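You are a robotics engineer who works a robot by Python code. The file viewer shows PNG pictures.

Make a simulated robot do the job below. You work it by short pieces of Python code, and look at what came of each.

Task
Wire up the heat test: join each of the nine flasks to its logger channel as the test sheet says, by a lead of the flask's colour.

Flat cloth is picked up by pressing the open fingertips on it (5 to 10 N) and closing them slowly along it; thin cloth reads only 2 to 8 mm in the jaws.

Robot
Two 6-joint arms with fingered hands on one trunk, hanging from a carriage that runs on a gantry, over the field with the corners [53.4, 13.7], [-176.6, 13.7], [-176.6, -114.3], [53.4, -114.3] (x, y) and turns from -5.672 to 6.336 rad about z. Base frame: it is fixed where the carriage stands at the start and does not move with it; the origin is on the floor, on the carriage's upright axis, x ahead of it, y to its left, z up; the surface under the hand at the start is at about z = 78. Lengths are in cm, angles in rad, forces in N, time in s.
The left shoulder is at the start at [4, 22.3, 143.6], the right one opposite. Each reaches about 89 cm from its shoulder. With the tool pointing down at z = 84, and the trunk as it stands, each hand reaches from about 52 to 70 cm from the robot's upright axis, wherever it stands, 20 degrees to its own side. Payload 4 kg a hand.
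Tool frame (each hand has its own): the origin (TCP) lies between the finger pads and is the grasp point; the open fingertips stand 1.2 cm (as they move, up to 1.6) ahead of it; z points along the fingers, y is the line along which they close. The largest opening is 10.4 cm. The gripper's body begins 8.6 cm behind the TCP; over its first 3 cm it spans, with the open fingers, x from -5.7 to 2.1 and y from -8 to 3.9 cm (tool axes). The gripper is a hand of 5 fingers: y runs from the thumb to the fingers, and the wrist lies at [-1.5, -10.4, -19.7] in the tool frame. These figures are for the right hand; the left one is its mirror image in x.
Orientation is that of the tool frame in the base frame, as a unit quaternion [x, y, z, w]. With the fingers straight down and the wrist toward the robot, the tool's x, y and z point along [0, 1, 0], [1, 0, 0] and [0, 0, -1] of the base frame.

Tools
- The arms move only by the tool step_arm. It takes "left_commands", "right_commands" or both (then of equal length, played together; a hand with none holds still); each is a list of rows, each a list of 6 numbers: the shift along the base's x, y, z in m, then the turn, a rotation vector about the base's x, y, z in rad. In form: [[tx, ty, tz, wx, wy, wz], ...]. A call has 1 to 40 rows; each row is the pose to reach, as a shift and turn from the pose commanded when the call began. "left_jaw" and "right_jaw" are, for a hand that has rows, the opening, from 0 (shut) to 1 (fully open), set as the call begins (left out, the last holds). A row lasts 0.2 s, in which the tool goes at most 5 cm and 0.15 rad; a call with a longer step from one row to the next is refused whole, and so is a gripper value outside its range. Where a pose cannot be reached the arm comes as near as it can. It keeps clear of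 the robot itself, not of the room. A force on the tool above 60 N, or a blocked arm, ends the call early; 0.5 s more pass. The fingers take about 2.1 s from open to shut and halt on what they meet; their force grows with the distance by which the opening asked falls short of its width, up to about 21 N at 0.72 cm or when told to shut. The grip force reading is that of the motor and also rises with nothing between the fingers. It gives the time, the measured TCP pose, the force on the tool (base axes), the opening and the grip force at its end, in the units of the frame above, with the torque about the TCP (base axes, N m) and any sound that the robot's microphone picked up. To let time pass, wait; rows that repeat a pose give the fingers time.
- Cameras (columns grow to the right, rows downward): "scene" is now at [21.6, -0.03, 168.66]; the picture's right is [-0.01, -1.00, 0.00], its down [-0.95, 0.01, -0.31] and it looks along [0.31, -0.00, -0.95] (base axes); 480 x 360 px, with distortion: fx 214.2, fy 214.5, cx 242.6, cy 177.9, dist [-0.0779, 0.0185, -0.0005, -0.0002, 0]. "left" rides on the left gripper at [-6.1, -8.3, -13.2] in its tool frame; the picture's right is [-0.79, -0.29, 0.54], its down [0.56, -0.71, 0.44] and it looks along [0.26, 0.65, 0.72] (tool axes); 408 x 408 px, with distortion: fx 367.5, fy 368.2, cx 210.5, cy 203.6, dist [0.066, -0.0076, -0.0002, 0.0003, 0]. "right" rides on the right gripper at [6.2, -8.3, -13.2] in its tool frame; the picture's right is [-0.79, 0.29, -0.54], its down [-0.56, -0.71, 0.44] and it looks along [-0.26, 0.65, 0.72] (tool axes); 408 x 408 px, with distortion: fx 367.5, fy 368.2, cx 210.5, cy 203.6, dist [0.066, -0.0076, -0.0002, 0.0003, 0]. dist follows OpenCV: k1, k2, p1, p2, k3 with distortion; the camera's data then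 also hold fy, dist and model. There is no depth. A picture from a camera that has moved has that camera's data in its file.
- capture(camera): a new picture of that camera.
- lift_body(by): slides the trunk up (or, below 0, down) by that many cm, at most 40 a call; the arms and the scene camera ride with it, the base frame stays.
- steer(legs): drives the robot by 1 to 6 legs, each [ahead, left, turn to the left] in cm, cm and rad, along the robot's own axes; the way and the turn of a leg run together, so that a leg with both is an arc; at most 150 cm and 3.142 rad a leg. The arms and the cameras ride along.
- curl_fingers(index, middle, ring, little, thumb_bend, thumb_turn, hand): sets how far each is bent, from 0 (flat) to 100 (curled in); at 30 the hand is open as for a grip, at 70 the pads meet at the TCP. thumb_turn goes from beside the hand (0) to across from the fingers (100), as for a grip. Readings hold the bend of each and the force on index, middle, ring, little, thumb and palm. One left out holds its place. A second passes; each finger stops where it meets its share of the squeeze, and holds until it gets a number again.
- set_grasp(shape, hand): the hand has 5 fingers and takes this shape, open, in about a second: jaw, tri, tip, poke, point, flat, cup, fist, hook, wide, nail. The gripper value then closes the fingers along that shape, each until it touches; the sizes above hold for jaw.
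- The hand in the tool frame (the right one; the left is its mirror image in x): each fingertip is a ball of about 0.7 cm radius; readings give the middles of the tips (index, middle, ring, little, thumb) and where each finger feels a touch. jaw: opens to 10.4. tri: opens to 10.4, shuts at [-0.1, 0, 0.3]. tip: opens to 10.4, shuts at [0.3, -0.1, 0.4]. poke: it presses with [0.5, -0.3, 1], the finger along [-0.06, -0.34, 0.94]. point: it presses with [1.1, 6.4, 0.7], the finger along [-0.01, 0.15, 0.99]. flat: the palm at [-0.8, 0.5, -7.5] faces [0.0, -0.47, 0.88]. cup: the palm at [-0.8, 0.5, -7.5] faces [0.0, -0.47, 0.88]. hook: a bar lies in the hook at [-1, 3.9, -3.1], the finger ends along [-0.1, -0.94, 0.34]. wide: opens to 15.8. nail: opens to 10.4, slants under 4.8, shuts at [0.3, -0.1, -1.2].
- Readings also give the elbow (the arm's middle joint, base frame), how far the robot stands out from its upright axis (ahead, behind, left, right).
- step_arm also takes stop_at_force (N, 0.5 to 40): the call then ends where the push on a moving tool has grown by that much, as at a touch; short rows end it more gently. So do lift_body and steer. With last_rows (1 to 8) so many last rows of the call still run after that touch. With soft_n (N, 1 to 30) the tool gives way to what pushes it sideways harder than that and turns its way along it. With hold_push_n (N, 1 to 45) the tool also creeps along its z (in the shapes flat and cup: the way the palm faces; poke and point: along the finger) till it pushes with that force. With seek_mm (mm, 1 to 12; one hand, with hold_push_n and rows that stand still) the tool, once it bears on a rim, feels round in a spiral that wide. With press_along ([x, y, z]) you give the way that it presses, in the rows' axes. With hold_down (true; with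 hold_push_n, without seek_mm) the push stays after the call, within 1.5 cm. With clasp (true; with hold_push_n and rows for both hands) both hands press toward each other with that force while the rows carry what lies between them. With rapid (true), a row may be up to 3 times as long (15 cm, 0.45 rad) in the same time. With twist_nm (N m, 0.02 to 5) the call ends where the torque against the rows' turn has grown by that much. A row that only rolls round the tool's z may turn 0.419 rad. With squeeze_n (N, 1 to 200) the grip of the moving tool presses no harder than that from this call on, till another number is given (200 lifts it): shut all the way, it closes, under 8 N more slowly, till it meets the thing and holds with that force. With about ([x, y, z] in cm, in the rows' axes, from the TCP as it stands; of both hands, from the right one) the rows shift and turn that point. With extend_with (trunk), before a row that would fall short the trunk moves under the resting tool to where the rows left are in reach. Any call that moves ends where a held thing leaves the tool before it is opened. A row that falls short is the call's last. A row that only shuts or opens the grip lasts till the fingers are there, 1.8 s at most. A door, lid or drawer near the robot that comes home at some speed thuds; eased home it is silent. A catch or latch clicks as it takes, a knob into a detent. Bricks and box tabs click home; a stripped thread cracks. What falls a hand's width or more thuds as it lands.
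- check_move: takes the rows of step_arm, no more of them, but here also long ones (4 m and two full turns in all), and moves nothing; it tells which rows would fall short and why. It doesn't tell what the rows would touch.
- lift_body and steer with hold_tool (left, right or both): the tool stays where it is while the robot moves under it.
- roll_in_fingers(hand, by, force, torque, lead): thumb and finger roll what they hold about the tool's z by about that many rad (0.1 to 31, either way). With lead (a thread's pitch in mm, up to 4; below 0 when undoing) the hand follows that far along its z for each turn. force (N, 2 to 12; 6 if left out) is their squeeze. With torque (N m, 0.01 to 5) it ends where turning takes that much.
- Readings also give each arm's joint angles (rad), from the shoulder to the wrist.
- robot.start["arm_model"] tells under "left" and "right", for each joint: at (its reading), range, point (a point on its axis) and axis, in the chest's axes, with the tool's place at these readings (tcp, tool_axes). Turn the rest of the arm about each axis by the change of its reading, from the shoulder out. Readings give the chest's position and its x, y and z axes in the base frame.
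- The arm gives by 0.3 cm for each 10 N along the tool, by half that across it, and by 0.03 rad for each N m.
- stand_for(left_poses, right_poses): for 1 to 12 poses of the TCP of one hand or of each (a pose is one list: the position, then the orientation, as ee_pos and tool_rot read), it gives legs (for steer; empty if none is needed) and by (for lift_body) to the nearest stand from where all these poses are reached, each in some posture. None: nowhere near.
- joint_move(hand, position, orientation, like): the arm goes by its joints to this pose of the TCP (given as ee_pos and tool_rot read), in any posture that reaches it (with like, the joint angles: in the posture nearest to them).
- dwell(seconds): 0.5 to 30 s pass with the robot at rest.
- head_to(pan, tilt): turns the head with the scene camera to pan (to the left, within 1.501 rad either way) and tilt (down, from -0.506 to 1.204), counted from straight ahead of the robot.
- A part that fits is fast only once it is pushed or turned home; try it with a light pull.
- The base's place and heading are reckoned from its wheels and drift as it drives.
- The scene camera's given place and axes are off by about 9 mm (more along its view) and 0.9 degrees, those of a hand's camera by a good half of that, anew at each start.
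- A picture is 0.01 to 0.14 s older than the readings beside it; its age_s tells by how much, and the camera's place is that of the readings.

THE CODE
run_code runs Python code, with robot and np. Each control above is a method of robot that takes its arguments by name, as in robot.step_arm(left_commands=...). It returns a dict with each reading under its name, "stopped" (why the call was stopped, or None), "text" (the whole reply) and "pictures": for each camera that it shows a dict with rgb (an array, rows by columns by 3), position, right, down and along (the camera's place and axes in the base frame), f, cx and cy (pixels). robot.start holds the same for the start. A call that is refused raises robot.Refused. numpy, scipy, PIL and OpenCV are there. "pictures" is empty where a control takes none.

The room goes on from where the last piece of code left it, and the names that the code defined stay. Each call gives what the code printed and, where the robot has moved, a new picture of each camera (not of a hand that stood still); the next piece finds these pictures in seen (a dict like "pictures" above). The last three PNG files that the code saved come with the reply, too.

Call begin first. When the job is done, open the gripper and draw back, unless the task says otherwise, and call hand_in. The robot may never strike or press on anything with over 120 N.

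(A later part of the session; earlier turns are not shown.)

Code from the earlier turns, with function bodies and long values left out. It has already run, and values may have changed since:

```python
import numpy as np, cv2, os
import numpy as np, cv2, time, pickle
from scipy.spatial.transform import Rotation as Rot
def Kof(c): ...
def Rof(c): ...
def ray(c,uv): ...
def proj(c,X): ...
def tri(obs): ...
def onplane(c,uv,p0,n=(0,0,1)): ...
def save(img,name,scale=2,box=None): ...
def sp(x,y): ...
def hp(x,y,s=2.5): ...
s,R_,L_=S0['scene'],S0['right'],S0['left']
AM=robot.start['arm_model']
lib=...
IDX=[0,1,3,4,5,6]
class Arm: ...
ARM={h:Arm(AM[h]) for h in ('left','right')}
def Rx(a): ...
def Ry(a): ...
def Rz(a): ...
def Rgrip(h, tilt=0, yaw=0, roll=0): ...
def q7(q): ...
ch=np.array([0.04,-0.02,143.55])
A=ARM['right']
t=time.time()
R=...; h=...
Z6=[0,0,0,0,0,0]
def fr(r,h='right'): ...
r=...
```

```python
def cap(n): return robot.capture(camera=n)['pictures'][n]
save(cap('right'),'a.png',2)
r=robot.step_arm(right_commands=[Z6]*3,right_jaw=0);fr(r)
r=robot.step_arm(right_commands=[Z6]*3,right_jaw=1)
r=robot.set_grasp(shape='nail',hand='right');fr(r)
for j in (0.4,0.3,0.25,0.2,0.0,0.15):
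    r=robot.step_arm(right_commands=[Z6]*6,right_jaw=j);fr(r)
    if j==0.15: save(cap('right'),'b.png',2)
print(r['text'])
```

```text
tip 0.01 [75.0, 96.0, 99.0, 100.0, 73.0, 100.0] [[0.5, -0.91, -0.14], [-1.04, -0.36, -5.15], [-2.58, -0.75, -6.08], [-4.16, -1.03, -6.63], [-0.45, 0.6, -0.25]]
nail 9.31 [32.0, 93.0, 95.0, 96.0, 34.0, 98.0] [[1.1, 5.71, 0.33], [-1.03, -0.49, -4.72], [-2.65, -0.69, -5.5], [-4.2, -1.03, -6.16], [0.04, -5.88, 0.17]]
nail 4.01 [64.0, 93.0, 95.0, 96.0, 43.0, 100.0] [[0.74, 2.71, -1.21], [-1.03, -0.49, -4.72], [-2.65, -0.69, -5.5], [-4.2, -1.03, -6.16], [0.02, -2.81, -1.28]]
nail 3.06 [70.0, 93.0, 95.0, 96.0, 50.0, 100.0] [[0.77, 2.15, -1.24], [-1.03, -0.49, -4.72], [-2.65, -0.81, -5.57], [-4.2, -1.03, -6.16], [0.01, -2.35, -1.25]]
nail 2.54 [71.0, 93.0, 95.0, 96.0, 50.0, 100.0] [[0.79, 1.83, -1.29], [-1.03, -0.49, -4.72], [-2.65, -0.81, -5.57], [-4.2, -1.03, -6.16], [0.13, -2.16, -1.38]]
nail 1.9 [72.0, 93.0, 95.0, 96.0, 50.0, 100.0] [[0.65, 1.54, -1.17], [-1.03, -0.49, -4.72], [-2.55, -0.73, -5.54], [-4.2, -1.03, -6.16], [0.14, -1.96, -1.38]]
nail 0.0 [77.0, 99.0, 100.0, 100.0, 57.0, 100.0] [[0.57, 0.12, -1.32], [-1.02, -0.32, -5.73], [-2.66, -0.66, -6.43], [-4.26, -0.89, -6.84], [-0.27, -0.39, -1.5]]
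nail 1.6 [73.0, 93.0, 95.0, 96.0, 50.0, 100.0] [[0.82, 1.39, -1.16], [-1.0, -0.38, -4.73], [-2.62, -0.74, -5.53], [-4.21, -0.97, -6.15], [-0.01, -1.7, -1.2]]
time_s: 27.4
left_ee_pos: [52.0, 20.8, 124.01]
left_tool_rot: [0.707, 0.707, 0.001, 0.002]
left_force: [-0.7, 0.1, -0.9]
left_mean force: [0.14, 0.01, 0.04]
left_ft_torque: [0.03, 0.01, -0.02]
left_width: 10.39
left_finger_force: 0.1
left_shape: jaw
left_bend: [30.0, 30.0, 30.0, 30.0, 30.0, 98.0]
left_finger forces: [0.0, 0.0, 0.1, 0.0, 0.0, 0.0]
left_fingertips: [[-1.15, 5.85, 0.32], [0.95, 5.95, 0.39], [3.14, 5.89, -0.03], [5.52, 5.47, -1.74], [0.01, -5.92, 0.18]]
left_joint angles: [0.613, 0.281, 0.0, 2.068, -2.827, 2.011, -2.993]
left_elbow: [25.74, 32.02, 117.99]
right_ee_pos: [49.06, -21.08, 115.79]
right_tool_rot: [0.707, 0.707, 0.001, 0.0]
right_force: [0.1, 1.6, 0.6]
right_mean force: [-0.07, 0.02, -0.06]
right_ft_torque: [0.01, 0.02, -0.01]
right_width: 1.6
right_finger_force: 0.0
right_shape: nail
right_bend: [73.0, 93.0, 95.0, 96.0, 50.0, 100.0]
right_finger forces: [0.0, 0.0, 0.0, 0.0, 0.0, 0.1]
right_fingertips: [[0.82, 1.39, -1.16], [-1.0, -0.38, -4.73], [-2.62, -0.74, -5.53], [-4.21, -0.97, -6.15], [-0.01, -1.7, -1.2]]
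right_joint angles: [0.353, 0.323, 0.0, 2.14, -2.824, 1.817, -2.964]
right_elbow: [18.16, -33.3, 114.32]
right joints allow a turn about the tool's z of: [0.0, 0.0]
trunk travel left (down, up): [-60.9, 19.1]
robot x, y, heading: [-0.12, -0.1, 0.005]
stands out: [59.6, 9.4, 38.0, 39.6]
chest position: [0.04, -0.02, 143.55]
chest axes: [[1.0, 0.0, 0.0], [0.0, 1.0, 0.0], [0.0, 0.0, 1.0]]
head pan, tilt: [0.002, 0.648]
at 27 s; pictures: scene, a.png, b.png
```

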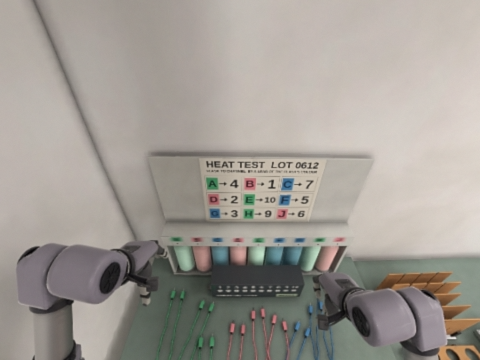

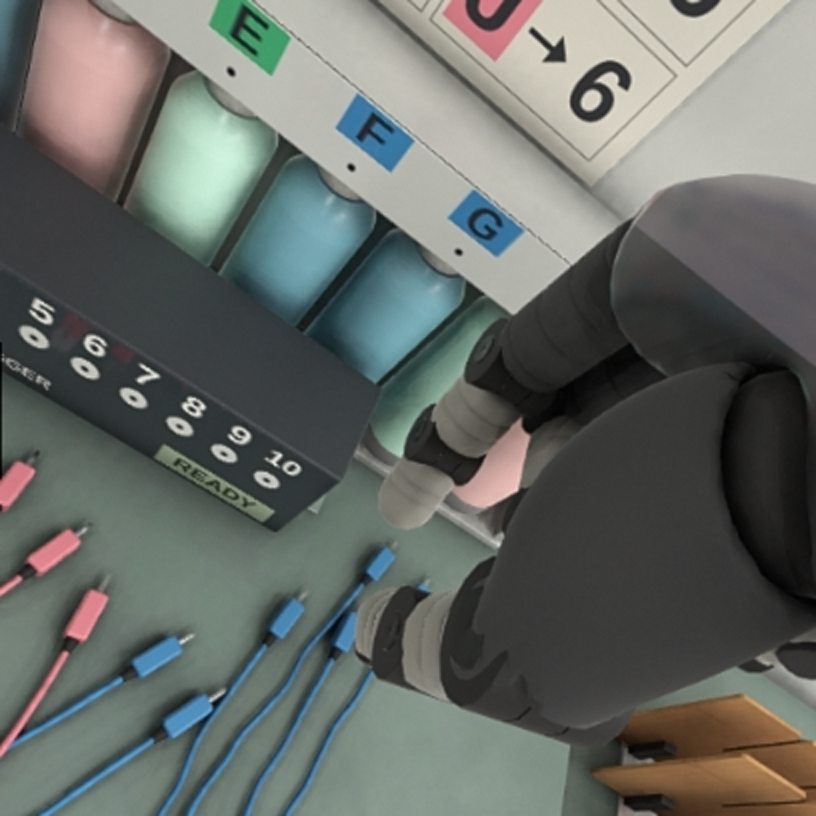

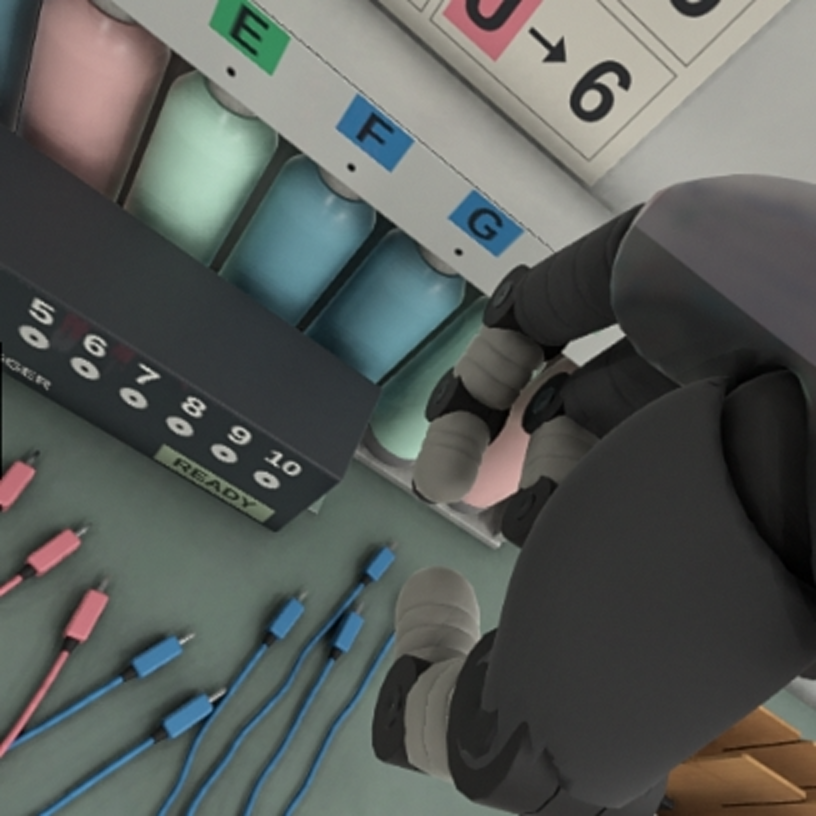

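```python
lib=r'''
def rotv(k,a,v):
    a=np.asarray(a)[...,None]
    return v*np.cos(a)+np.cross(k,v)*np.sin(a)+k*(v@k)[...,None]*(1-np.cos(a))
def pk1(k,u,v):
    u=u-(u@k)[...,None]*k; v=v-(v@k)[...,None]*k
    return np.arctan2(np.cross(u,v)@k,(u*v).sum(-1))
def pk2(k1,k2,u,v,sg):
    # R1 R2 u = v
    c=k1@k2
    al=(c*(u@k2)-(v@k1))/(c*c-1); be=(c*(v@k1)-(u@k2))/(c*c-1); kx=np.cross(k1,k2)
    g2=((u*u).sum(-1)-al**2-be**2-2*al*be*c)/(kx@kx)
    g=sg*np.sqrt(np.where(g2<0,np.nan,g2))
    z=al[...,None]*k1+be[...,None]*k2+g[...,None]*kx
    return pk1(k1,z,v),pk1(k2,u,z)
def aik(A,p,R):
    """p (N,3), R (N,3,3) chest axes -> (N,4,6) solutions, margins (N,4)"""
    p=np.atleast_2d(p); R=np.broadcast_to(R,(len(p),3,3))
    W0=A.pt[4]; S=A.pt[1]; wt=A.R0.T@(W0-A.tcp)
    W=p+R@wt; d2=((W-S)**2).sum(-1)
    k=A.ax[2];u=W0-A.pt[2];v=S-A.pt[2]
    up=u-k*(u@k);vp=v-k*(v@k); dp2=d2-(k@(u-v))**2
    th0=np.arctan2(np.cross(up,vp)@k,up@vp)
    cc=(up@up+vp@vp-dp2)/(2*np.linalg.norm(up)*np.linalg.norm(vp))
    ac=np.arccos(np.where(np.abs(cc)>1,np.nan,cc))
    d3=th0-ac
    w=A.pt[2]+rotv(k,d3,np.broadcast_to(u,p.shape))-S
    out=[]
    for s1 in (1,-1):
        d1,d2_=pk2(A.ax[0],A.ax[1],w,W-S,s1)
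        def back(x): return rotv(k,-d3,rotv(A.ax[1],-d2_,rotv(A.ax[0],-d1,x)))
        a6=A.ax[5]; b=np.cross(a6,A.ax[4])
        t6=back(R@(A.R0.T@a6)); tb=back(R@(A.R0.T@b))
        for s2 in (1,-1):
            d4,d5=pk2(A.ax[3],A.ax[4],np.broadcast_to(a6,p.shape),t6,s2)
            d6=pk1(a6,np.broadcast_to(b,p.shape),rotv(A.ax[4],-d5,rotv(A.ax[3],-d4,tb)))
            q=np.stack([d1,d2_,d3,d4,d5,d6],-1)+A.at
            mid=A.rng.mean(1); q=(q-mid+np.pi)%(2*np.pi)-np.pi+mid
            out.append(q)
    Q=np.stack(out,1)
    M=np.minimum(Q-A.rng[:,0],A.rng[:,1]-Q).min(-1); M=np.where(np.isnan(M),-9,M)
    return Q,M
def tochest(stand,p,R):
    x,y,hd,z=stand; H=Rot.from_euler('z',hd).as_matrix()
    return (np.atleast_2d(p)-[x,y,z])@H, H.T@R
'''
open('lib2.py','w').write(lib); exec(lib)
np.seterr(all='ignore')
R=Rot.from_quat(robot.start['right_tool_rot']).as_matrix()
print(aik(ARM['right'],np.array(robot.start['right_ee_pos'])-ch,R))
R=Rot.from_quat(robot.start['left_tool_rot']).as_matrix()
print(aik(ARM['left'],np.array(robot.start['left_ee_pos'])-ch,R))
pts=np.array([[60,27,79],[47,14,79],[50,3,79],[55,-10,79],[50,-22,79],[62,-31,79],[63,8,83],[63,-21,83],[58,8,83],[72,23,103],[72,-7,103],[72,-37,103],[65,23,103],[65,-37,103]],float)
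import itertools
for h in ('right','left'):
  for tilt in (0,15,30,45,60):
    res=[]
    G=np.array(list(itertools.product(np.arange(-10,51,5),np.arange(-70,14,5),np.arange(-30,20,5)+143.55)))
    for hd in np.arange(-1.5,1.6,0.25):
        H=Rot.from_euler('z',hd).as_matrix()
        pp=((pts[None]-G[:,None])@H).reshape(-1,3)
        Q,M=aik(ARM[h],pp,H.T@Rgrip(h,tilt))
        M=M.reshape(len(G),len(pts),4)
        sc=(M>0.08).sum(1)+np.clip(M,-0.5,1).min(1)*0.5
        i,b=np.unravel_index(sc.argmax(),sc.shape); res.append((round(sc[i,b],2),hd,G[i].tolist(),int(b),(M[i,:,b]>0.08).astype(int).tolist()))
    res.sort(reverse=True)
    for x in res[:3]: print(h,tilt,x)
```

```text
(array([[[ 0.355,  0.323,  2.141,  0.321, -1.821,  0.179],
        [ 0.355,  0.323,  2.141, -2.821,  1.821, -2.962],
        [-0.813,  3.436,  2.141, -0.074, -0.466, -2.782],
        [-0.813,  3.436,  2.141,  3.068,  0.466,  0.36 ]]]), array([[ 0.186,  0.04 , -0.87 , -0.87 ]]))
(array([[[-0.606,  3.421,  2.069, -0.418, -0.214, -2.465],
        [-0.606,  3.421,  2.069,  2.724,  0.214,  0.676],
        [ 0.614,  0.284,  2.069,  0.315, -2.012,  0.15 ],
        [ 0.614,  0.284,  2.069, -2.826,  2.012, -2.992]]]), array([[-0.855, -0.855, -0.005, -0.005]]))
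right 0 (np.float64(11.75), np.float64(0.5), [15.0, 10.0, 153.55], 0, [0, 1, 1, 1, 1, 1, 1, 1, 1, 0, 1, 1, 1, 1])
right 0 (np.float64(10.75), np.float64(1.0), [-5.0, 5.0, 143.55], 0, [0, 1, 1, 1, 1, 1, 1, 1, 1, 0, 1, 1, 1, 0])
right 0 (np.float64(10.75), np.float64(0.75), [-5.0, 10.0, 138.55], 0, [0, 1, 1, 1, 1, 1, 1, 1, 1, 0, 1, 1, 1, 0])
right 15 (np.float64(12.75), np.float64(0.5), [10.0, 10.0, 148.55], 0, [0, 1, 1, 1, 1, 1, 1, 1, 1, 1, 1, 1, 1, 1])
right 15 (np.float64(11.75), np.float64(0.75), [10.0, 10.0, 153.55], 0, [0, 1, 1, 1, 1, 1, 1, 1, 1, 1, 1, 1, 1, 0])
right 15 (np.float64(10.75), np.float64(1.0), [-5.0, 5.0, 143.55], 0, [0, 1, 1, 1, 1, 1, 1, 1, 1, 1, 1, 0, 1, 0])
right 30 (np.float64(11.75), np.float64(0.75), [-10.0, 10.0, 123.55000000000001], 0, [1, 1, 1, 1, 1, 1, 1, 1, 1, 1, 1, 0, 1, 0])
right 30 (np.float64(11.75), np.float64(0.5), [-10.0, 10.0, 113.55000000000001], 0, [0, 1, 1, 1, 1, 1, 1, 1, 1, 0, 1, 1, 1, 1])
right 30 (np.float64(9.75), np.float64(1.0), [-10.0, 5.0, 138.55], 0, [0, 1, 1, 1, 0, 1, 1, 1, 1, 1, 1, 0, 1, 0])
right 45 (np.float64(11.75), np.float64(1.0), [15.0, 10.0, 143.55], 1, [1, 1, 1, 1, 1, 1, 1, 1, 1, 1, 1, 0, 1, 0])
right 45 (np.float64(11.75), np.float64(0.5), [-10.0, 5.0, 123.55000000000001], 0, [0, 1, 1, 1, 1, 1, 1, 1, 1, 0, 1, 1, 1, 1])
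right 45 (np.float64(10.75), np.float64(0.75), [-5.0, 10.0, 123.55000000000001], 0, [1, 1, 1, 1, 1, 1, 1, 0, 1, 1, 1, 0, 1, 0])
right 60 (np.float64(11.75), np.float64(1.0), [5.0, 10.0, 138.55], 1, [1, 1, 1, 1, 1, 1, 1, 1, 1, 1, 1, 0, 1, 0])
right 60 (np.float64(10.75), np.float64(1.25), [0.0, 0.0, 143.55], 0, [0, 1, 1, 1, 1, 1, 1, 1, 1, 1, 1, 0, 1, 0])
right 60 (np.float64(10.75), np.float64(0.75), [-10.0, 10.0, 118.55000000000001], 0, [1, 1, 1, 0, 1, 1, 1, 1, 1, 1, 1, 0, 1, 0])
left 0 (np.float64(12.75), np.float64(0.0), [30.0, -60.0, 143.55], 2, [0, 1, 1, 1, 1, 1, 1, 1, 1, 1, 1, 1, 1, 1])
left 0 (np.float64(12.75), np.float64(-0.25), [15.0, -45.0, 148.55], 2, [0, 1, 1, 1, 1, 1, 1, 1, 1, 1, 1, 1, 1, 1])
left 0 (np.float64(11.75), np.float64(0.25), [50.0, -65.0, 148.55], 2, [0, 0, 1, 1, 1, 1, 1, 1, 1, 1, 1, 1, 1, 1])
left 15 (np.float64(14.06), np.float64(-0.25), [5.0, -40.0, 133.55], 2, [1, 1, 1, 1, 1, 1, 1, 1, 1, 1, 1, 1, 1, 1])
left 15 (np.float64(12.75), np.float64(0.0), [25.0, -60.0, 133.55], 2, [0, 1, 1, 1, 1, 1, 1, 1, 1, 1, 1, 1, 1, 1])
left 15 (np.float64(12.75), np.float64(-0.5), [-5.0, -35.0, 133.55], 2, [0, 1, 1, 1, 1, 1, 1, 1, 1, 1, 1, 1, 1, 1])
left 30 (np.float64(14.12), np.float64(-0.5), [-10.0, -35.0, 128.55], 2, [1, 1, 1, 1, 1, 1, 1, 1, 1, 1, 1, 1, 1, 1])
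left 30 (np.float64(14.1), np.float64(-0.25), [-5.0, -40.0, 123.55000000000001], 2, [1, 1, 1, 1, 1, 1, 1, 1, 1, 1, 1, 1, 1, 1])
left 30 (np.float64(12.99), np.float64(0.0), [5.0, -50.0, 118.55000000000001], 2, [1, 1, 1, 1, 1, 1, 1, 1, 1, 1, 1, 1, 1, 0])
left 45 (np.float64(14.09), np.float64(-0.25), [-5.0, -40.0, 128.55], 2, [1, 1, 1, 1, 1, 1, 1, 1, 1, 1, 1, 1, 1, 1])
left 45 (np.float64(12.75), np.float64(0.0), [15.0, -60.0, 133.55], 2, [0, 1, 1, 1, 1, 1, 1, 1, 1, 1, 1, 1, 1, 1])
left 45 (np.float64(12.75), np.float64(-0.5), [-10.0, -35.0, 123.55000000000001], 2, [1, 1, 1, 1, 1, 1, 1, 1, 1, 1, 1, 1, 0, 1])
left 60 (np.float64(14.04), np.float64(-0.25), [-10.0, -35.0, 118.55000000000001], 2, [1, 1, 1, 1, 1, 1, 1, 1, 1, 1, 1, 1, 1, 1])
left 60 (np.float64(12.75), np.float64(0.0), [10.0, -60.0, 118.55000000000001], 2, [0, 1, 1, 1, 1, 1, 1, 1, 1, 1, 1, 1, 1, 1])
left 60 (np.float64(12.75), np.float64(-0.5), [-10.0, -25.0, 113.55000000000001], 2, [1, 1, 1, 1, 1, 1, 1, 1, 1, 1, 1, 1, 0, 1])
at 27 s; pictures: none, as the robot has not moved
```

```python
ims=[]
for pan,tilt in ((-1.0,0.9),(1.0,0.9),(-1.5,1.1),(0,1.2)):
    robot.head_to(pan=pan,tilt=tilt); c=cap('scene'); ims.append(c)
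save(np.vstack([np.hstack([ims[0]['rgb'],ims[1]['rgb']]),np.hstack([ims[2]['rgb'],ims[3]['rgb']])]),'a.png',1.6)
LOOK=ims
```

```text
at 36 s; pictures: scene, a.png
```

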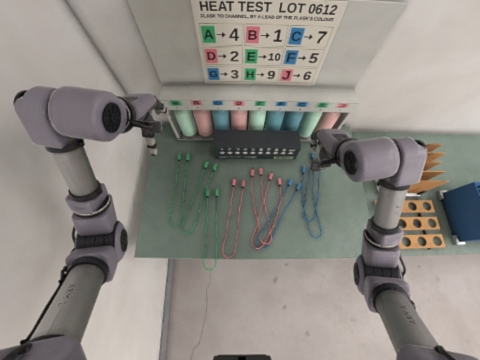

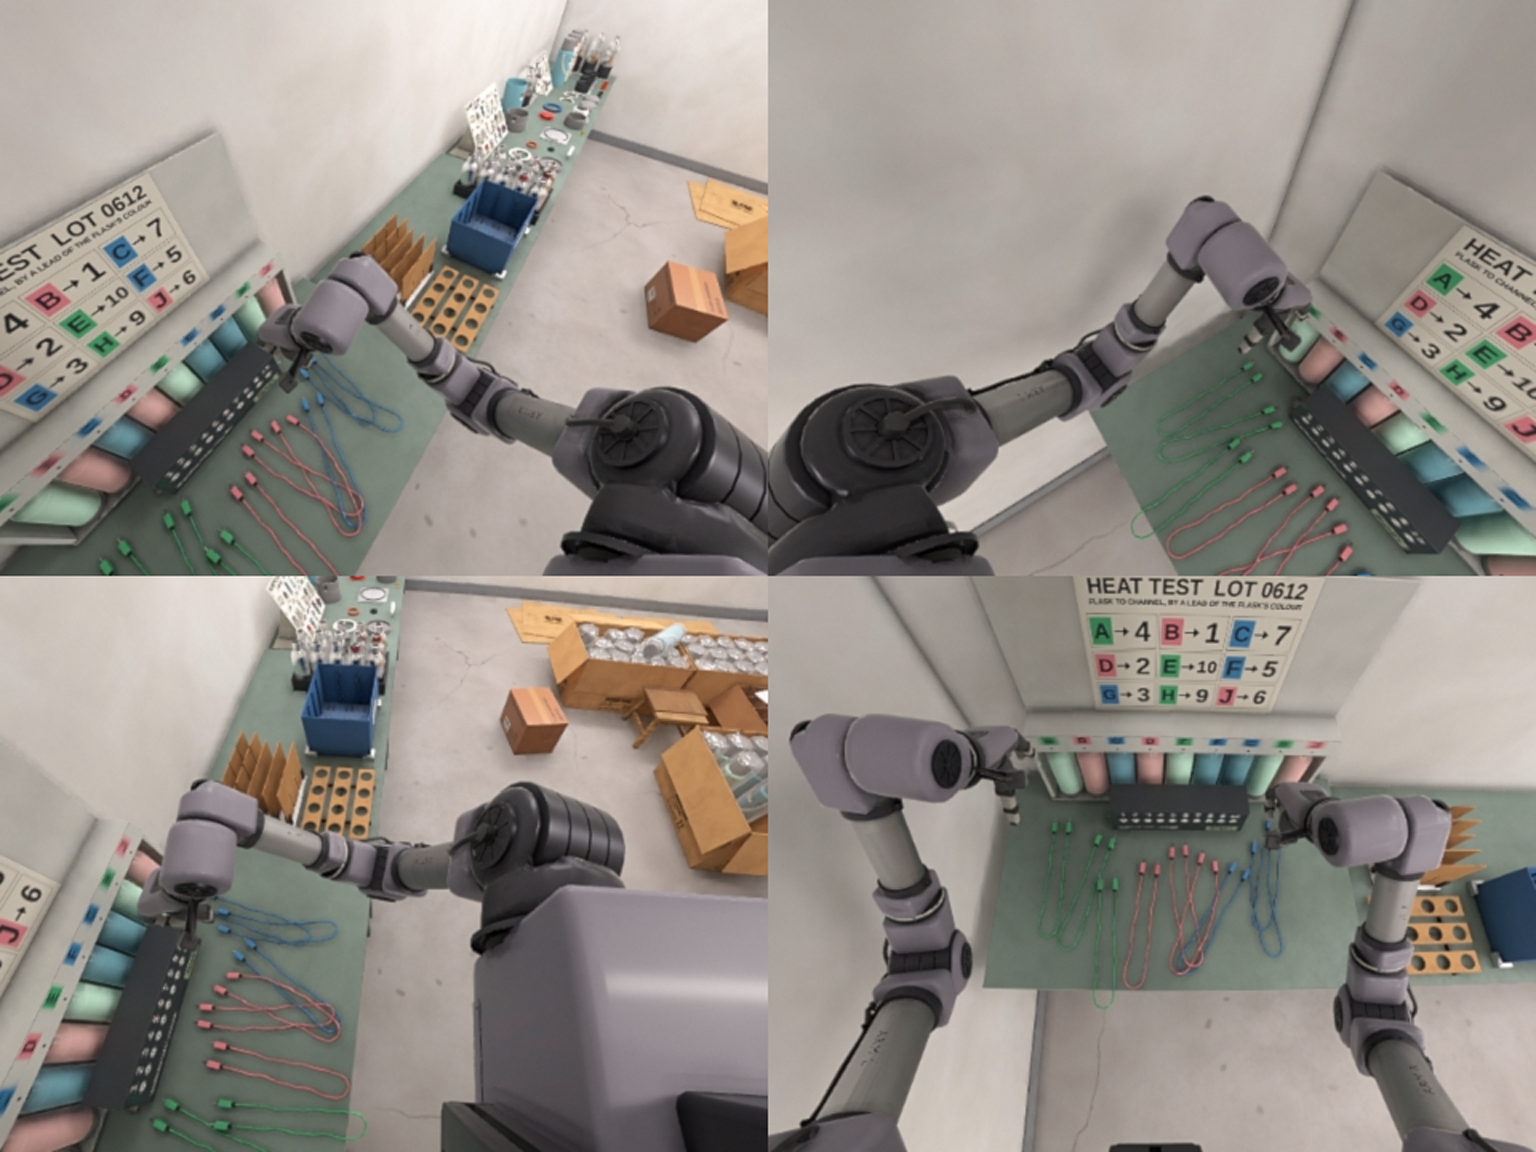

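```python
LOG=[]
def state(): 
    return robot.dwell(seconds=0.5)
def snap(names=('scene','left','right'),r=None):
    r=r or state()
    d={n:cap(n) for n in names}
    d['st']={k:v for k,v in r.items() if k not in('pictures','text')}
    LOG.append(d); return d
d0=snap()
r=robot.steer(legs=[[-8,-18,0]]);print(r['stopped'],r['robot x, y, heading'])
d1=snap()
r=robot.steer(legs=[[0,-18,0]]);print(r['stopped'],r['robot x, y, heading'])
d2=snap()
save(d1['left'],'a.png',2.5);save(d2['left'],'b.png',2.5);save(d2['scene'],'c.png',5,(50,0,300,270))
```

```text
None [-8.07, -17.94, -0.004]
None [-8.22, -35.72, 0.006]
at 41 s; pictures: scene, right, left, a.png, b.png, c.png
```

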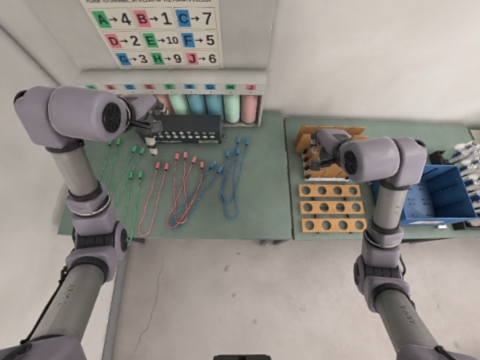

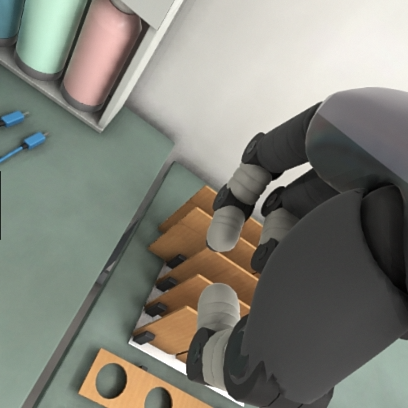

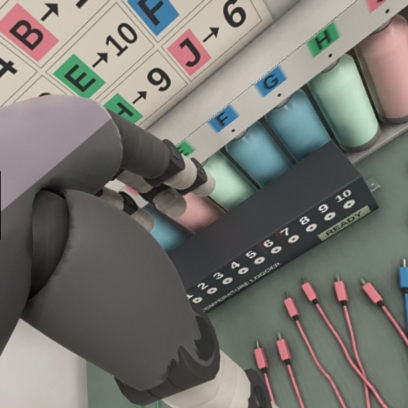

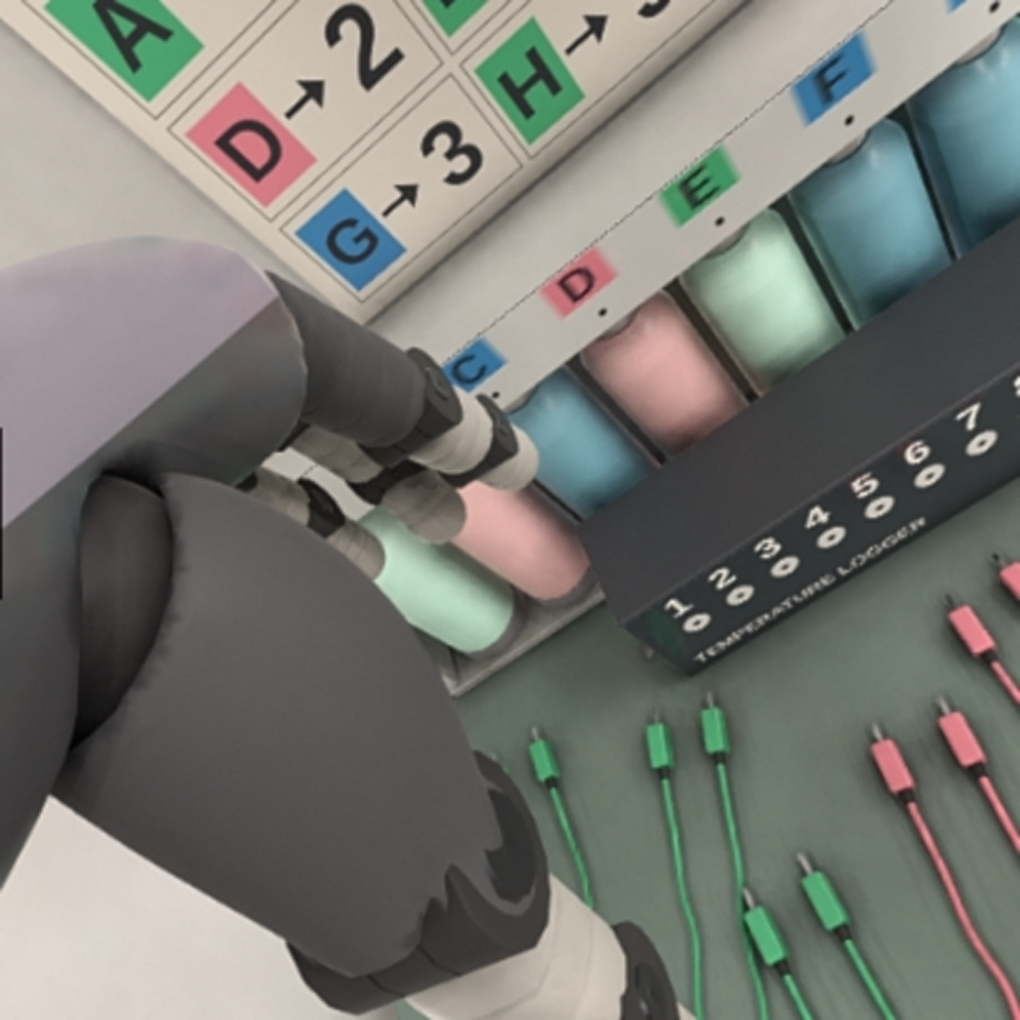

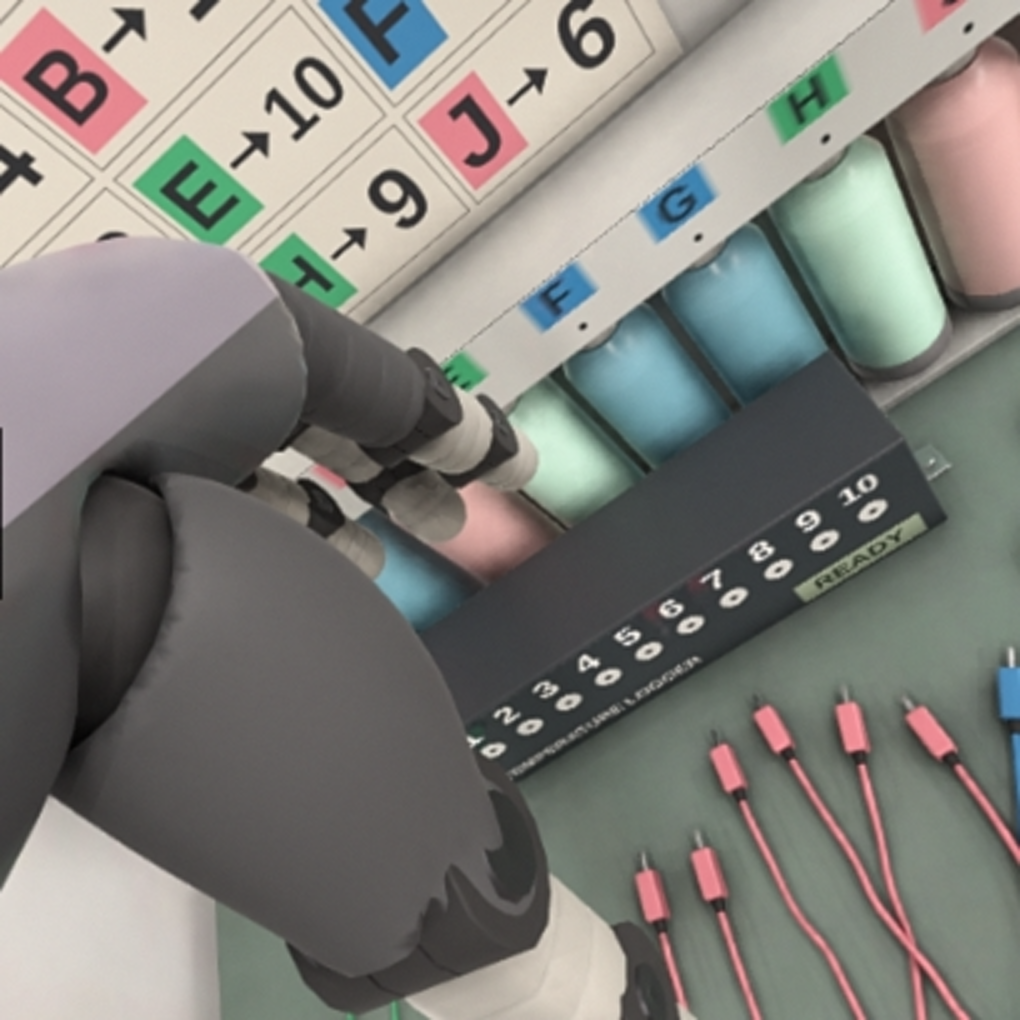

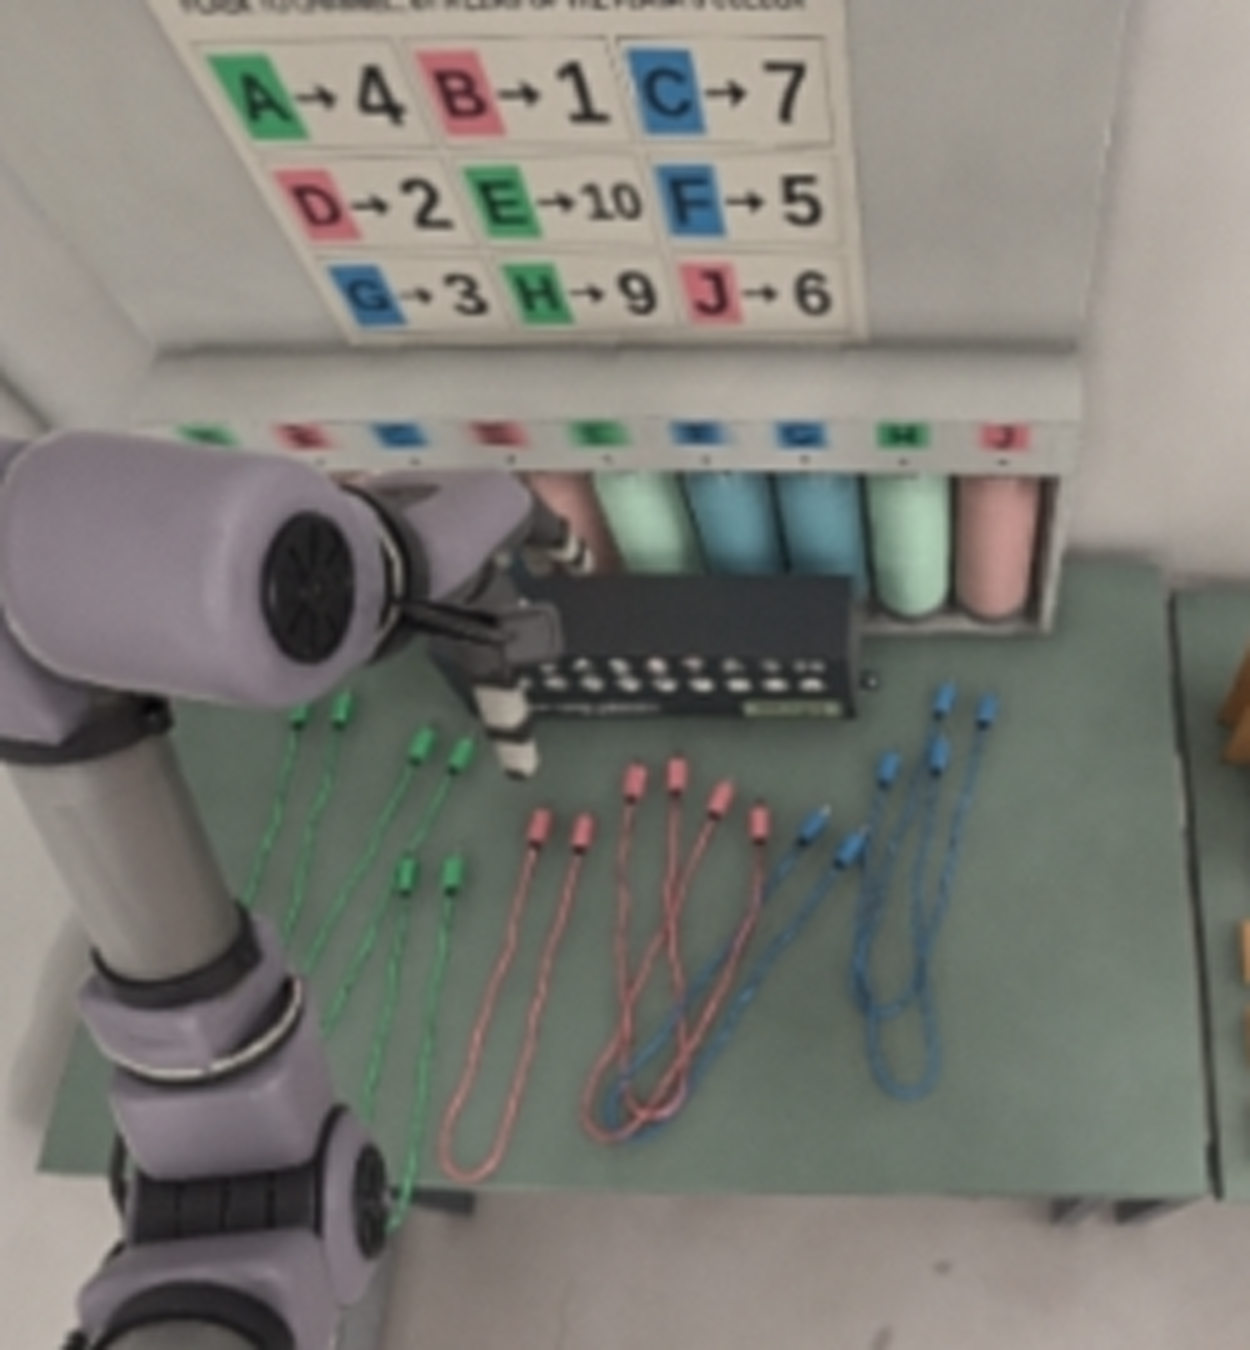

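```python
L1,L2=d1['left'],d2['left']; s2=d2['scene']
def sp2(x,y): return (50+(x+.5)/5-.5,(y+.5)/5-.5)
print('D',tri([(L_,hp(977,164)),(L1,hp(602,312))]))
print('C',tri([(L_,hp(823,276)),(L1,hp(496,394))]))
print('F',tri([(L2,hp(583,326)),(L1,hp(849,120))]))
print('G',tri([(L2,hp(698,237)),(L1,hp(994,7))]))
for n,a,b in ((1,(696,623),(492,750)),(2,(739,596),(529,727)),(5,(879,506),(648,651)),(7,(981,442),(733,597))): print(n,tri([(L1,hp(*a)),(L2,hp(*b))]))
print('10',tri([(R_,hp(333,600)),(L2,hp(872,510))]))
print('r1',tri([(L1,hp(892,764)),(L2,hp(652,895))]))
print('r1 tip',tri([(L1,hp(876,725)),(L2,hp(644,854))]))
print('r2',tri([(L1,hp(962,738)),(L2,hp(709,872))]))
print('top front right',tri([(R_,hp(429,598)),(L2,hp(905,440))]))
print('top back right',tri([(R_,hp(474,485)),(L2,hp(829,352))]))
print('bot front right',tri([(R_,hp(346,664)),(L2,hp(946,519))]))
print('top back left',tri([(L_,hp(866,452)),(L1,hp(581,525))]))
print('top front left',tri([(L_,hp(947,562)),(L1,hp(620,622))]))
print('bot front left',tri([(L_,hp(990,632)),(L1,hp(691,675))]))
print('scene J',tri([(s,sp(1055,486)),(s2,sp2(1003,463))]))
print('scene hdr top front R',tri([(s,sp(1147,450)),(s2,sp2(1083,424))]))
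print('scene hdr top back R',tri([(s,sp(1135,368)),(s2,sp2(1076,352))]))
print('table corner',tri([(s,sp(30,1223)),(s2,sp2(39,1169))]))
print('loop g',tri([(s,sp(495,1222)),(s2,sp2(472,1177))]))
```

```text
D (array([ 77.13 ,   0.378, 101.705]), [0.01, 0.01])
C (array([ 77.309,   8.326, 101.45 ]), [0.0, 0.0])
F (array([ 76.935, -15.555, 101.787]), [0.16, 0.16])
G (array([ 76.975, -23.493, 101.83 ]), [0.14, 0.14])
1 (array([66.987,  7.53 , 83.822]), [0.14, 0.14])
2 (array([66.921,  4.163, 83.92 ]), [0.14, 0.14])
5 (array([66.89 , -6.092, 84.198]), [0.17, 0.17])
7 (array([ 66.938, -12.838,  84.221]), [0.16, 0.16])
10 (array([ 69.905, -23.14 ,  79.544]), [0.26, 0.26])
r1 (array([54.952,  2.057, 78.581]), [0.19, 0.19])
r1 tip (array([57.511,  1.643, 78.35 ]), [0.16, 0.16])
r2 (array([54.49 , -2.104, 78.501]), [0.13, 0.13])
top front right (array([ 69.019, -26.749,  86.357]), [0.47, 0.47])
top back right (array([ 79.193, -26.74 ,  84.974]), [0.45, 0.45])
bot front right (array([ 69.863, -26.991,  73.447]), [0.32, 0.32])
top back left (array([76.303, 10.786, 87.907]), [0.01, 0.01])
top front left (array([67.669, 11.083, 88.001]), [0.03, 0.03])
bot front left (array([67.455, 10.944, 77.512]), [0.03, 0.03])
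scene J (array([ 76.943, -38.532, 101.596]), [0.22, 0.22])
scene hdr top front R (array([ 78.155, -44.746, 104.539]), [0.27, 0.27])
scene hdr top back R (array([ 84.608, -44.352, 105.958]), [0.13, 0.13])
table corner (array([22.871, 43.363, 79.871]), [0.01, 0.01])
loop g (array([23.284,  5.626, 78.464]), [0.03, 0.03])
at 41 s; pictures: none, as the robot has not moved
```

```python
pl=[]
for n,p,yaw in (('g1',(242,725),-5),('g2',(288,724),-5),('g3',(379,766),-20),('g4',(422,776),-20),('g5',(387,905),0),('g6',(434,901),0),('r1',(519,852),-8),('r2',(565,858),-8),('r3',(610,804),0),('r4',(654,797),3),('r5',(703,822),-20),('r6',(746,848),10),('b1',(801,853),-35),('b2',(843,874),-35),('b3',(868,787),-10),('b4',(914,715),-10)):
    X=onplane(s,sp(*p),79); pl.append((n,X,yaw)); print(n,X)
pl.append(('b6',np.array([66,-36,79]),-10))
T=[(X,yaw) for n,X,yaw in pl]
T+=[((65,7.5,84),0),((65,-23,84),0),((58,7.5,86),0),((58,-23,86),0),((75,24.3,101.7),0),((75,-7.6,101.7),0),((75,-39.5,101.7),0),((68,24.3,104),0),((68,-39.5,104),0),((55,-7,100),0)]
h='left'
for yo in (0,12):
 for tilt in (15,25,35):
    res=[]
    G=np.array(list(itertools.product(np.arange(-20,21,4),np.arange(-60,-15,4),np.arange(-35,1,4)+143.55)))
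    pts=np.array([t[0] for t in T],float); Rs=np.array([Rgrip(h,tilt,t[1])@Rz(-yo) for t in T])
    for hd in np.arange(-0.8,0.2,0.1):
        H=Rot.from_euler('z',hd).as_matrix()
        pp=((pts[None]-G[:,None])@H).reshape(-1,3)
        Q,M=aik(ARM[h],pp,np.tile(H.T@Rs,(len(G),1,1)))
        M=M.reshape(len(G),len(pts),4)
        sc=(M>0.05).sum(1)+np.clip(M,-0.5,1).min(1)*0.5
        i,b=np.unravel_index(sc.argmax(),sc.shape); res.append((round(float(sc[i,b]),2),round(float(hd),2),G[i].tolist(),int(b),np.round(M[i,:,b],2).tolist()))
    res.sort(reverse=True)
    for x in res[:2]: print(yo,tilt,x)
```

```text
g1 [67.817 30.    79.   ]
g2 [67.866 25.645 79.   ]
g3 [63.471 16.849 79.   ]
g4 [62.433 12.841 79.   ]
g5 [50.068 15.47  79.   ]
g6 [50.416 11.336 79.   ]
r1 [54.963  3.888 79.   ]
r2 [54.37  -0.216 79.   ]
r3 [59.552 -4.325 79.   ]
r4 [60.221 -8.34  79.   ]
r5 [ 57.757 -12.689  79.   ]
r6 [ 55.237 -16.436  79.   ]
b1 [ 54.738 -21.361  79.   ]
b2 [ 52.73  -24.985  79.   ]
b3 [ 61.156 -28.059  79.   ]
b4 [ 68.537 -33.194  79.   ]
0 15 (25.88, -0.3, [8.0, -36.0, 132.55], 2, [0.29, 0.65, 0.98, 0.94, 0.58, 0.65, 0.64, 0.57, 0.47, 0.42, 0.63, 0.32, 0.52, 0.38, 0.3, 0.27, 0.2, 0.54, 0.37, 0.46, 0.29, 0.61, 0.11, 0.19, 0.66, 0.08, -0.25])
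0 15 (24.85, -0.2, [8.0, -36.0, 128.55], 2, [0.52, 0.77, 0.99, 0.9, 0.7, 0.58, 0.53, 0.47, 0.4, 0.37, 0.57, 0.3, 0.41, 0.26, 0.18, 0.17, 0.1, 0.45, 0.31, 0.33, 0.23, 0.56, 0.12, 0.09, 0.4, -0.03, -0.31])
0 25 (25.97, -0.3, [8.0, -28.0, 136.55], 2, [0.7, 0.86, 0.97, 0.95, 0.57, 0.63, 0.81, 0.77, 0.62, 0.52, 0.49, 0.28, 0.31, 0.19, 0.15, 0.16, 0.11, 0.67, 0.24, 0.54, 0.14, 0.64, 0.29, 0.07, 0.66, -0.05, 0.06])
0 25 (24.96, -0.2, [8.0, -36.0, 132.55], 2, [0.36, 0.68, 1.07, 1.02, 0.63, 0.68, 0.81, 0.76, 0.67, 0.63, 0.64, 0.37, 0.46, 0.32, 0.19, 0.17, 0.1, 0.69, 0.29, 0.58, 0.22, 0.73, 0.29, 0.06, 0.65, -0.07, -0.05])
0 35 (26.01, -0.3, [0.0, -32.0, 128.55], 2, [0.47, 0.72, 1.07, 1.02, 0.41, 0.49, 0.76, 0.76, 0.69, 0.66, 0.69, 0.4, 0.53, 0.4, 0.26, 0.24, 0.18, 0.73, 0.35, 0.59, 0.28, 0.83, 0.42, 0.16, 0.72, 0.06, 0.01])
0 35 (25.75, -0.4, [4.0, -28.0, 136.55], 2, [0.53, 0.74, 0.76, 0.72, 0.27, 0.34, 0.56, 0.6, 0.6, 0.57, 0.61, 0.37, 0.46, 0.34, 0.26, 0.25, 0.2, 0.65, 0.35, 0.52, 0.27, 0.85, 0.4, 0.18, -9.0, 0.07, 0.13])
12 15 (24.75, -0.1, [20.0, -52.0, 140.55], 2, [-9.0, -9.0, 0.48, 0.8, 0.79, 0.75, 0.82, 0.8, 0.78, 0.7, 0.86, 0.54, 0.74, 0.62, 0.44, 0.34, 0.27, 0.87, 0.51, 0.82, 0.42, 0.26, 0.21, 0.16, 0.79, 0.05, 0.25])
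12 15 (24.75, -0.2, [16.0, -48.0, 140.55], 2, [-9.0, -9.0, 0.62, 0.87, 0.72, 0.71, 0.81, 0.8, 0.72, 0.64, 0.83, 0.49, 0.69, 0.58, 0.44, 0.36, 0.29, 0.81, 0.46, 0.76, 0.37, 0.45, 0.19, 0.17, 0.77, 0.09, 0.15])
12 25 (25.85, -0.3, [4.0, -36.0, 128.55], 2, [0.25, 0.64, 1.05, 0.97, 0.34, 0.4, 0.58, 0.5, 0.41, 0.37, 0.55, 0.26, 0.58, 0.44, 0.32, 0.29, 0.22, 0.5, 0.34, 0.41, 0.23, 0.63, 0.14, 0.21, 0.5, 0.07, -0.29])
12 25 (24.91, -0.2, [12.0, -40.0, 132.55], 2, [0.25, 0.66, 0.97, 0.92, 0.39, 0.42, 0.69, 0.67, 0.54, 0.49, 0.71, 0.41, 0.55, 0.4, 0.25, 0.21, 0.13, 0.6, 0.37, 0.55, 0.31, 0.64, 0.11, 0.08, 0.7, -0.06, -0.18])
12 35 (25.97, -0.3, [8.0, -28.0, 136.55], 2, [0.72, 0.81, 0.8, 0.76, 0.28, 0.34, 0.56, 0.59, 0.56, 0.51, 0.49, 0.27, 0.32, 0.2, 0.15, 0.16, 0.1, 0.62, 0.23, 0.51, 0.13, 0.66, 0.3, 0.06, 0.39, -0.07, 0.1])
12 35 (24.96, -0.2, [4.0, -36.0, 128.55], 2, [0.32, 0.66, 1.15, 1.05, 0.39, 0.45, 0.71, 0.69, 0.62, 0.58, 0.67, 0.38, 0.5, 0.36, 0.21, 0.19, 0.12, 0.66, 0.31, 0.53, 0.23, 0.74, 0.31, 0.09, 0.59, -0.03, -0.09])
at 41 s; pictures: none, as the robot has not moved
```

```python
r=robot.steer(legs=[[12,3.7,0],[0,0,-0.335]]);print(r['stopped'],r['robot x, y, heading'],r['chest position'],r['chest axes'])
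lib=r'''
def pose(r,h): return np.array(r[h+'_ee_pos'],float),Rot.from_quat(r[h+'_tool_rot']).as_matrix()
def chest(r):
    M=np.array(r['chest axes'],float).T; u,_,vt=np.linalg.svd(M); return np.array(r['chest position'],float),u@vt
def iks(h,p,R,r,dz=0):
    c,H=chest(r); return aik(ARM[h],(np.atleast_2d(p)-c-[0,0,dz])@H,H.T@R)
def quat(R): return [float(x) for x in Rot.from_matrix(R).as_quat()]
def fl(v): return [float(x) for x in v]
'''
open('lib3.py','w').write(lib); exec(lib)
print(r['left_ee_pos'],r['right_ee_pos'])
for p in ([52,0,110],[55,5,108],[58,0,115]):
    Q,M=iks('left',np.array(p,float),Rgrip('left',30),r); print(p,Q[0,2:],M)
r=robot.set_grasp(shape='tip',hand='left')
```

```text
None [3.3, -31.83, -0.329] [3.88, -32.01, 143.6] [[0.9454, -0.3259, 0.0001], [0.3259, 0.9454, -0.0001], [0.0, 0.0001, 1.0]]
[59.73, -29.49, 124.02] [43.48, -67.9, 115.66]
[52, 0, 110] [[-0.199  1.077  2.297  0.256 -1.957  2.484]
 [-0.199  1.077  2.297 -2.886  1.957 -0.657]] [[-0.267 -0.267  0.051 -0.024]]
[55, 5, 108] [[-0.288  1.26   2.145  0.382 -1.724  2.597]
 [-0.288  1.26   2.145 -2.759  1.724 -0.544]] [[0.063 0.063 0.283 0.103]]
[58, 0, 115] [[ 0.056  1.045  2.188  0.288 -2.023  2.285]
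 [ 0.056  1.045  2.188 -2.854  2.023 -0.857]] [[-0.189 -0.189 -0.016 -0.016]]
at 45 s; pictures: scene, right, left
```

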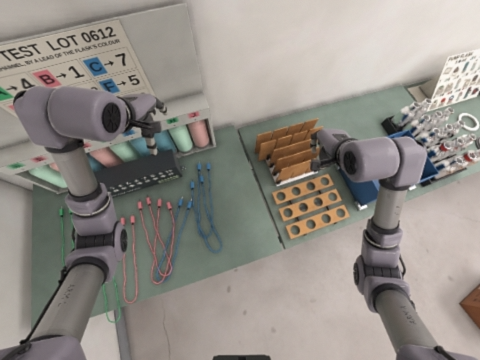

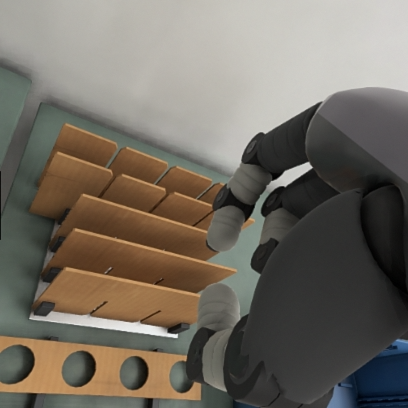

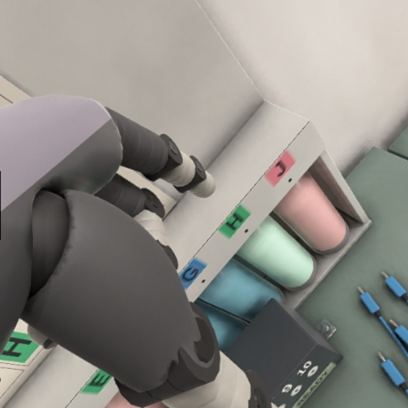

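```python
r=state()
c,H=chest(r)
q0=np.array(r['left_joint angles'])[IDX]
p=np.array([52,5,110.]);R=Rgrip('left',35)
Q,M=iks('left',p,R,r);q1=Q[0,2];print(q1,M)
for t in np.linspace(0,1,11):
    pp,RR,pts,_=ARM['left'].fk(q0+(q1-q0)*t,True); print(round(t,1),c+H@pp,c+H@pts[4],c+H@pts[2])
```

```text
[-0.467  1.505  2.292  0.447 -1.685  2.952] [[0.166 0.166 0.05  0.168]]
0.0 [ 59.765 -29.358 124.001] [ 50.358 -24.451 143.69 ] [ 38.376 -10.23  118.294]
0.1 [ 59.217 -33.989 126.189] [ 48.852 -21.153 141.288] [ 36.329  -5.328 117.36 ]
0.2 [ 56.451 -36.653 131.774] [ 47.334 -17.813 139.653] [ 34.097  -0.576 117.316]
0.3 [ 54.39  -35.333 139.026] [ 46.041 -14.588 138.726] [ 31.858   3.906 118.161]
0.4 [ 55.395 -30.44  144.831] [ 45.167 -11.636 138.355] [ 29.784   8.002 119.85 ]
0.5 [ 59.221 -24.098 146.558] [ 44.83   -9.096 138.313] [ 28.035  11.606 122.29 ]
0.6 [ 63.663 -18.18  143.811] [ 45.047  -7.069 138.318] [ 26.747  14.627 125.349]
0.7 [ 66.809 -13.058 138.089] [ 45.725  -5.596 138.086] [ 26.026  16.989 128.865]
0.8 [ 67.876  -7.821 131.016] [ 46.668  -4.656 137.374] [ 25.939  18.639 132.648]
0.9 [ 66.147  -1.356 123.844] [ 47.606  -4.165 136.033] [ 26.515  19.54  136.496]
1.0 [ 60.782   6.445 118.748] [ 48.238  -3.993 134.042] [ 27.738  19.684 140.204]
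at 45 s; pictures: scene
```

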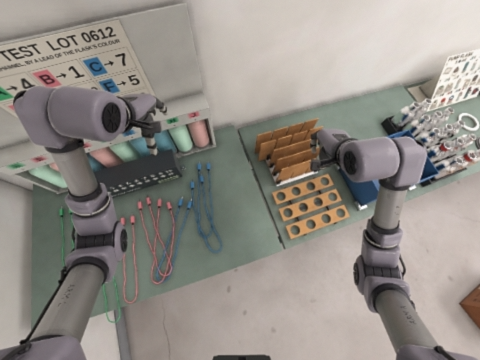

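```python
A=ARM['left']
print(A.at,A.pt,A.ax)
for dq in np.eye(6)*0.3:
    q=A.at+dq; pp,RR,pts,_=A.fk(q,True); Q,M=aik(A,pp,RR); print(q,np.linalg.norm(pts[4]-A.pt[1]),Q[0,3])
```

```text
[ 0.612  0.28   2.069 -2.828  2.01  -2.994] [[  4.    15.24   0.  ]
 [  4.    22.3    0.  ]
 [ 25.48  31.82 -25.33]
 [ 32.63  31.25 -17.89]
 [ 41.46  22.29   0.06]
 [ 44.78  22.28  -4.32]] [[ 0.    -1.     0.   ]
 [ 0.819  0.     0.575]
 [ 0.159 -0.961 -0.227]
 [-0.456  0.132 -0.88 ]
 [ 0.119  0.989  0.087]
 [-0.605  0.003  0.796]]
[ 0.912  0.28   2.069 -2.828  2.01  -2.994] 37.46004938597918 [ 0.912  0.28   2.069 -2.828  2.01  -2.994]
[ 0.612  0.58   2.069 -2.828  2.01  -2.994] 37.46004938597918 [ 0.612  0.58   2.069 -2.828  2.01  -2.994]
[ 0.612  0.28   2.369 -2.828  2.01  -2.994] 29.16683559713942 [ 0.612  0.28   2.369 -2.828  2.01  -2.994]
[ 0.612  0.28   2.069 -2.528  2.01  -2.994] 35.87746001370661 [ 0.615  0.323  2.128 -2.465  2.047 -2.934]
[ 0.612  0.28   2.069 -2.828  2.31  -2.994] 37.46004938597919 [ 0.612  0.28   2.069 -2.828  2.31  -2.994]
[ 0.612  0.28   2.069 -2.828  2.01  -2.694] 37.46004938597919 [ 0.612  0.281  2.069 -2.828  2.01  -2.694]
at 45 s; pictures: none, as the robot has not moved
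```

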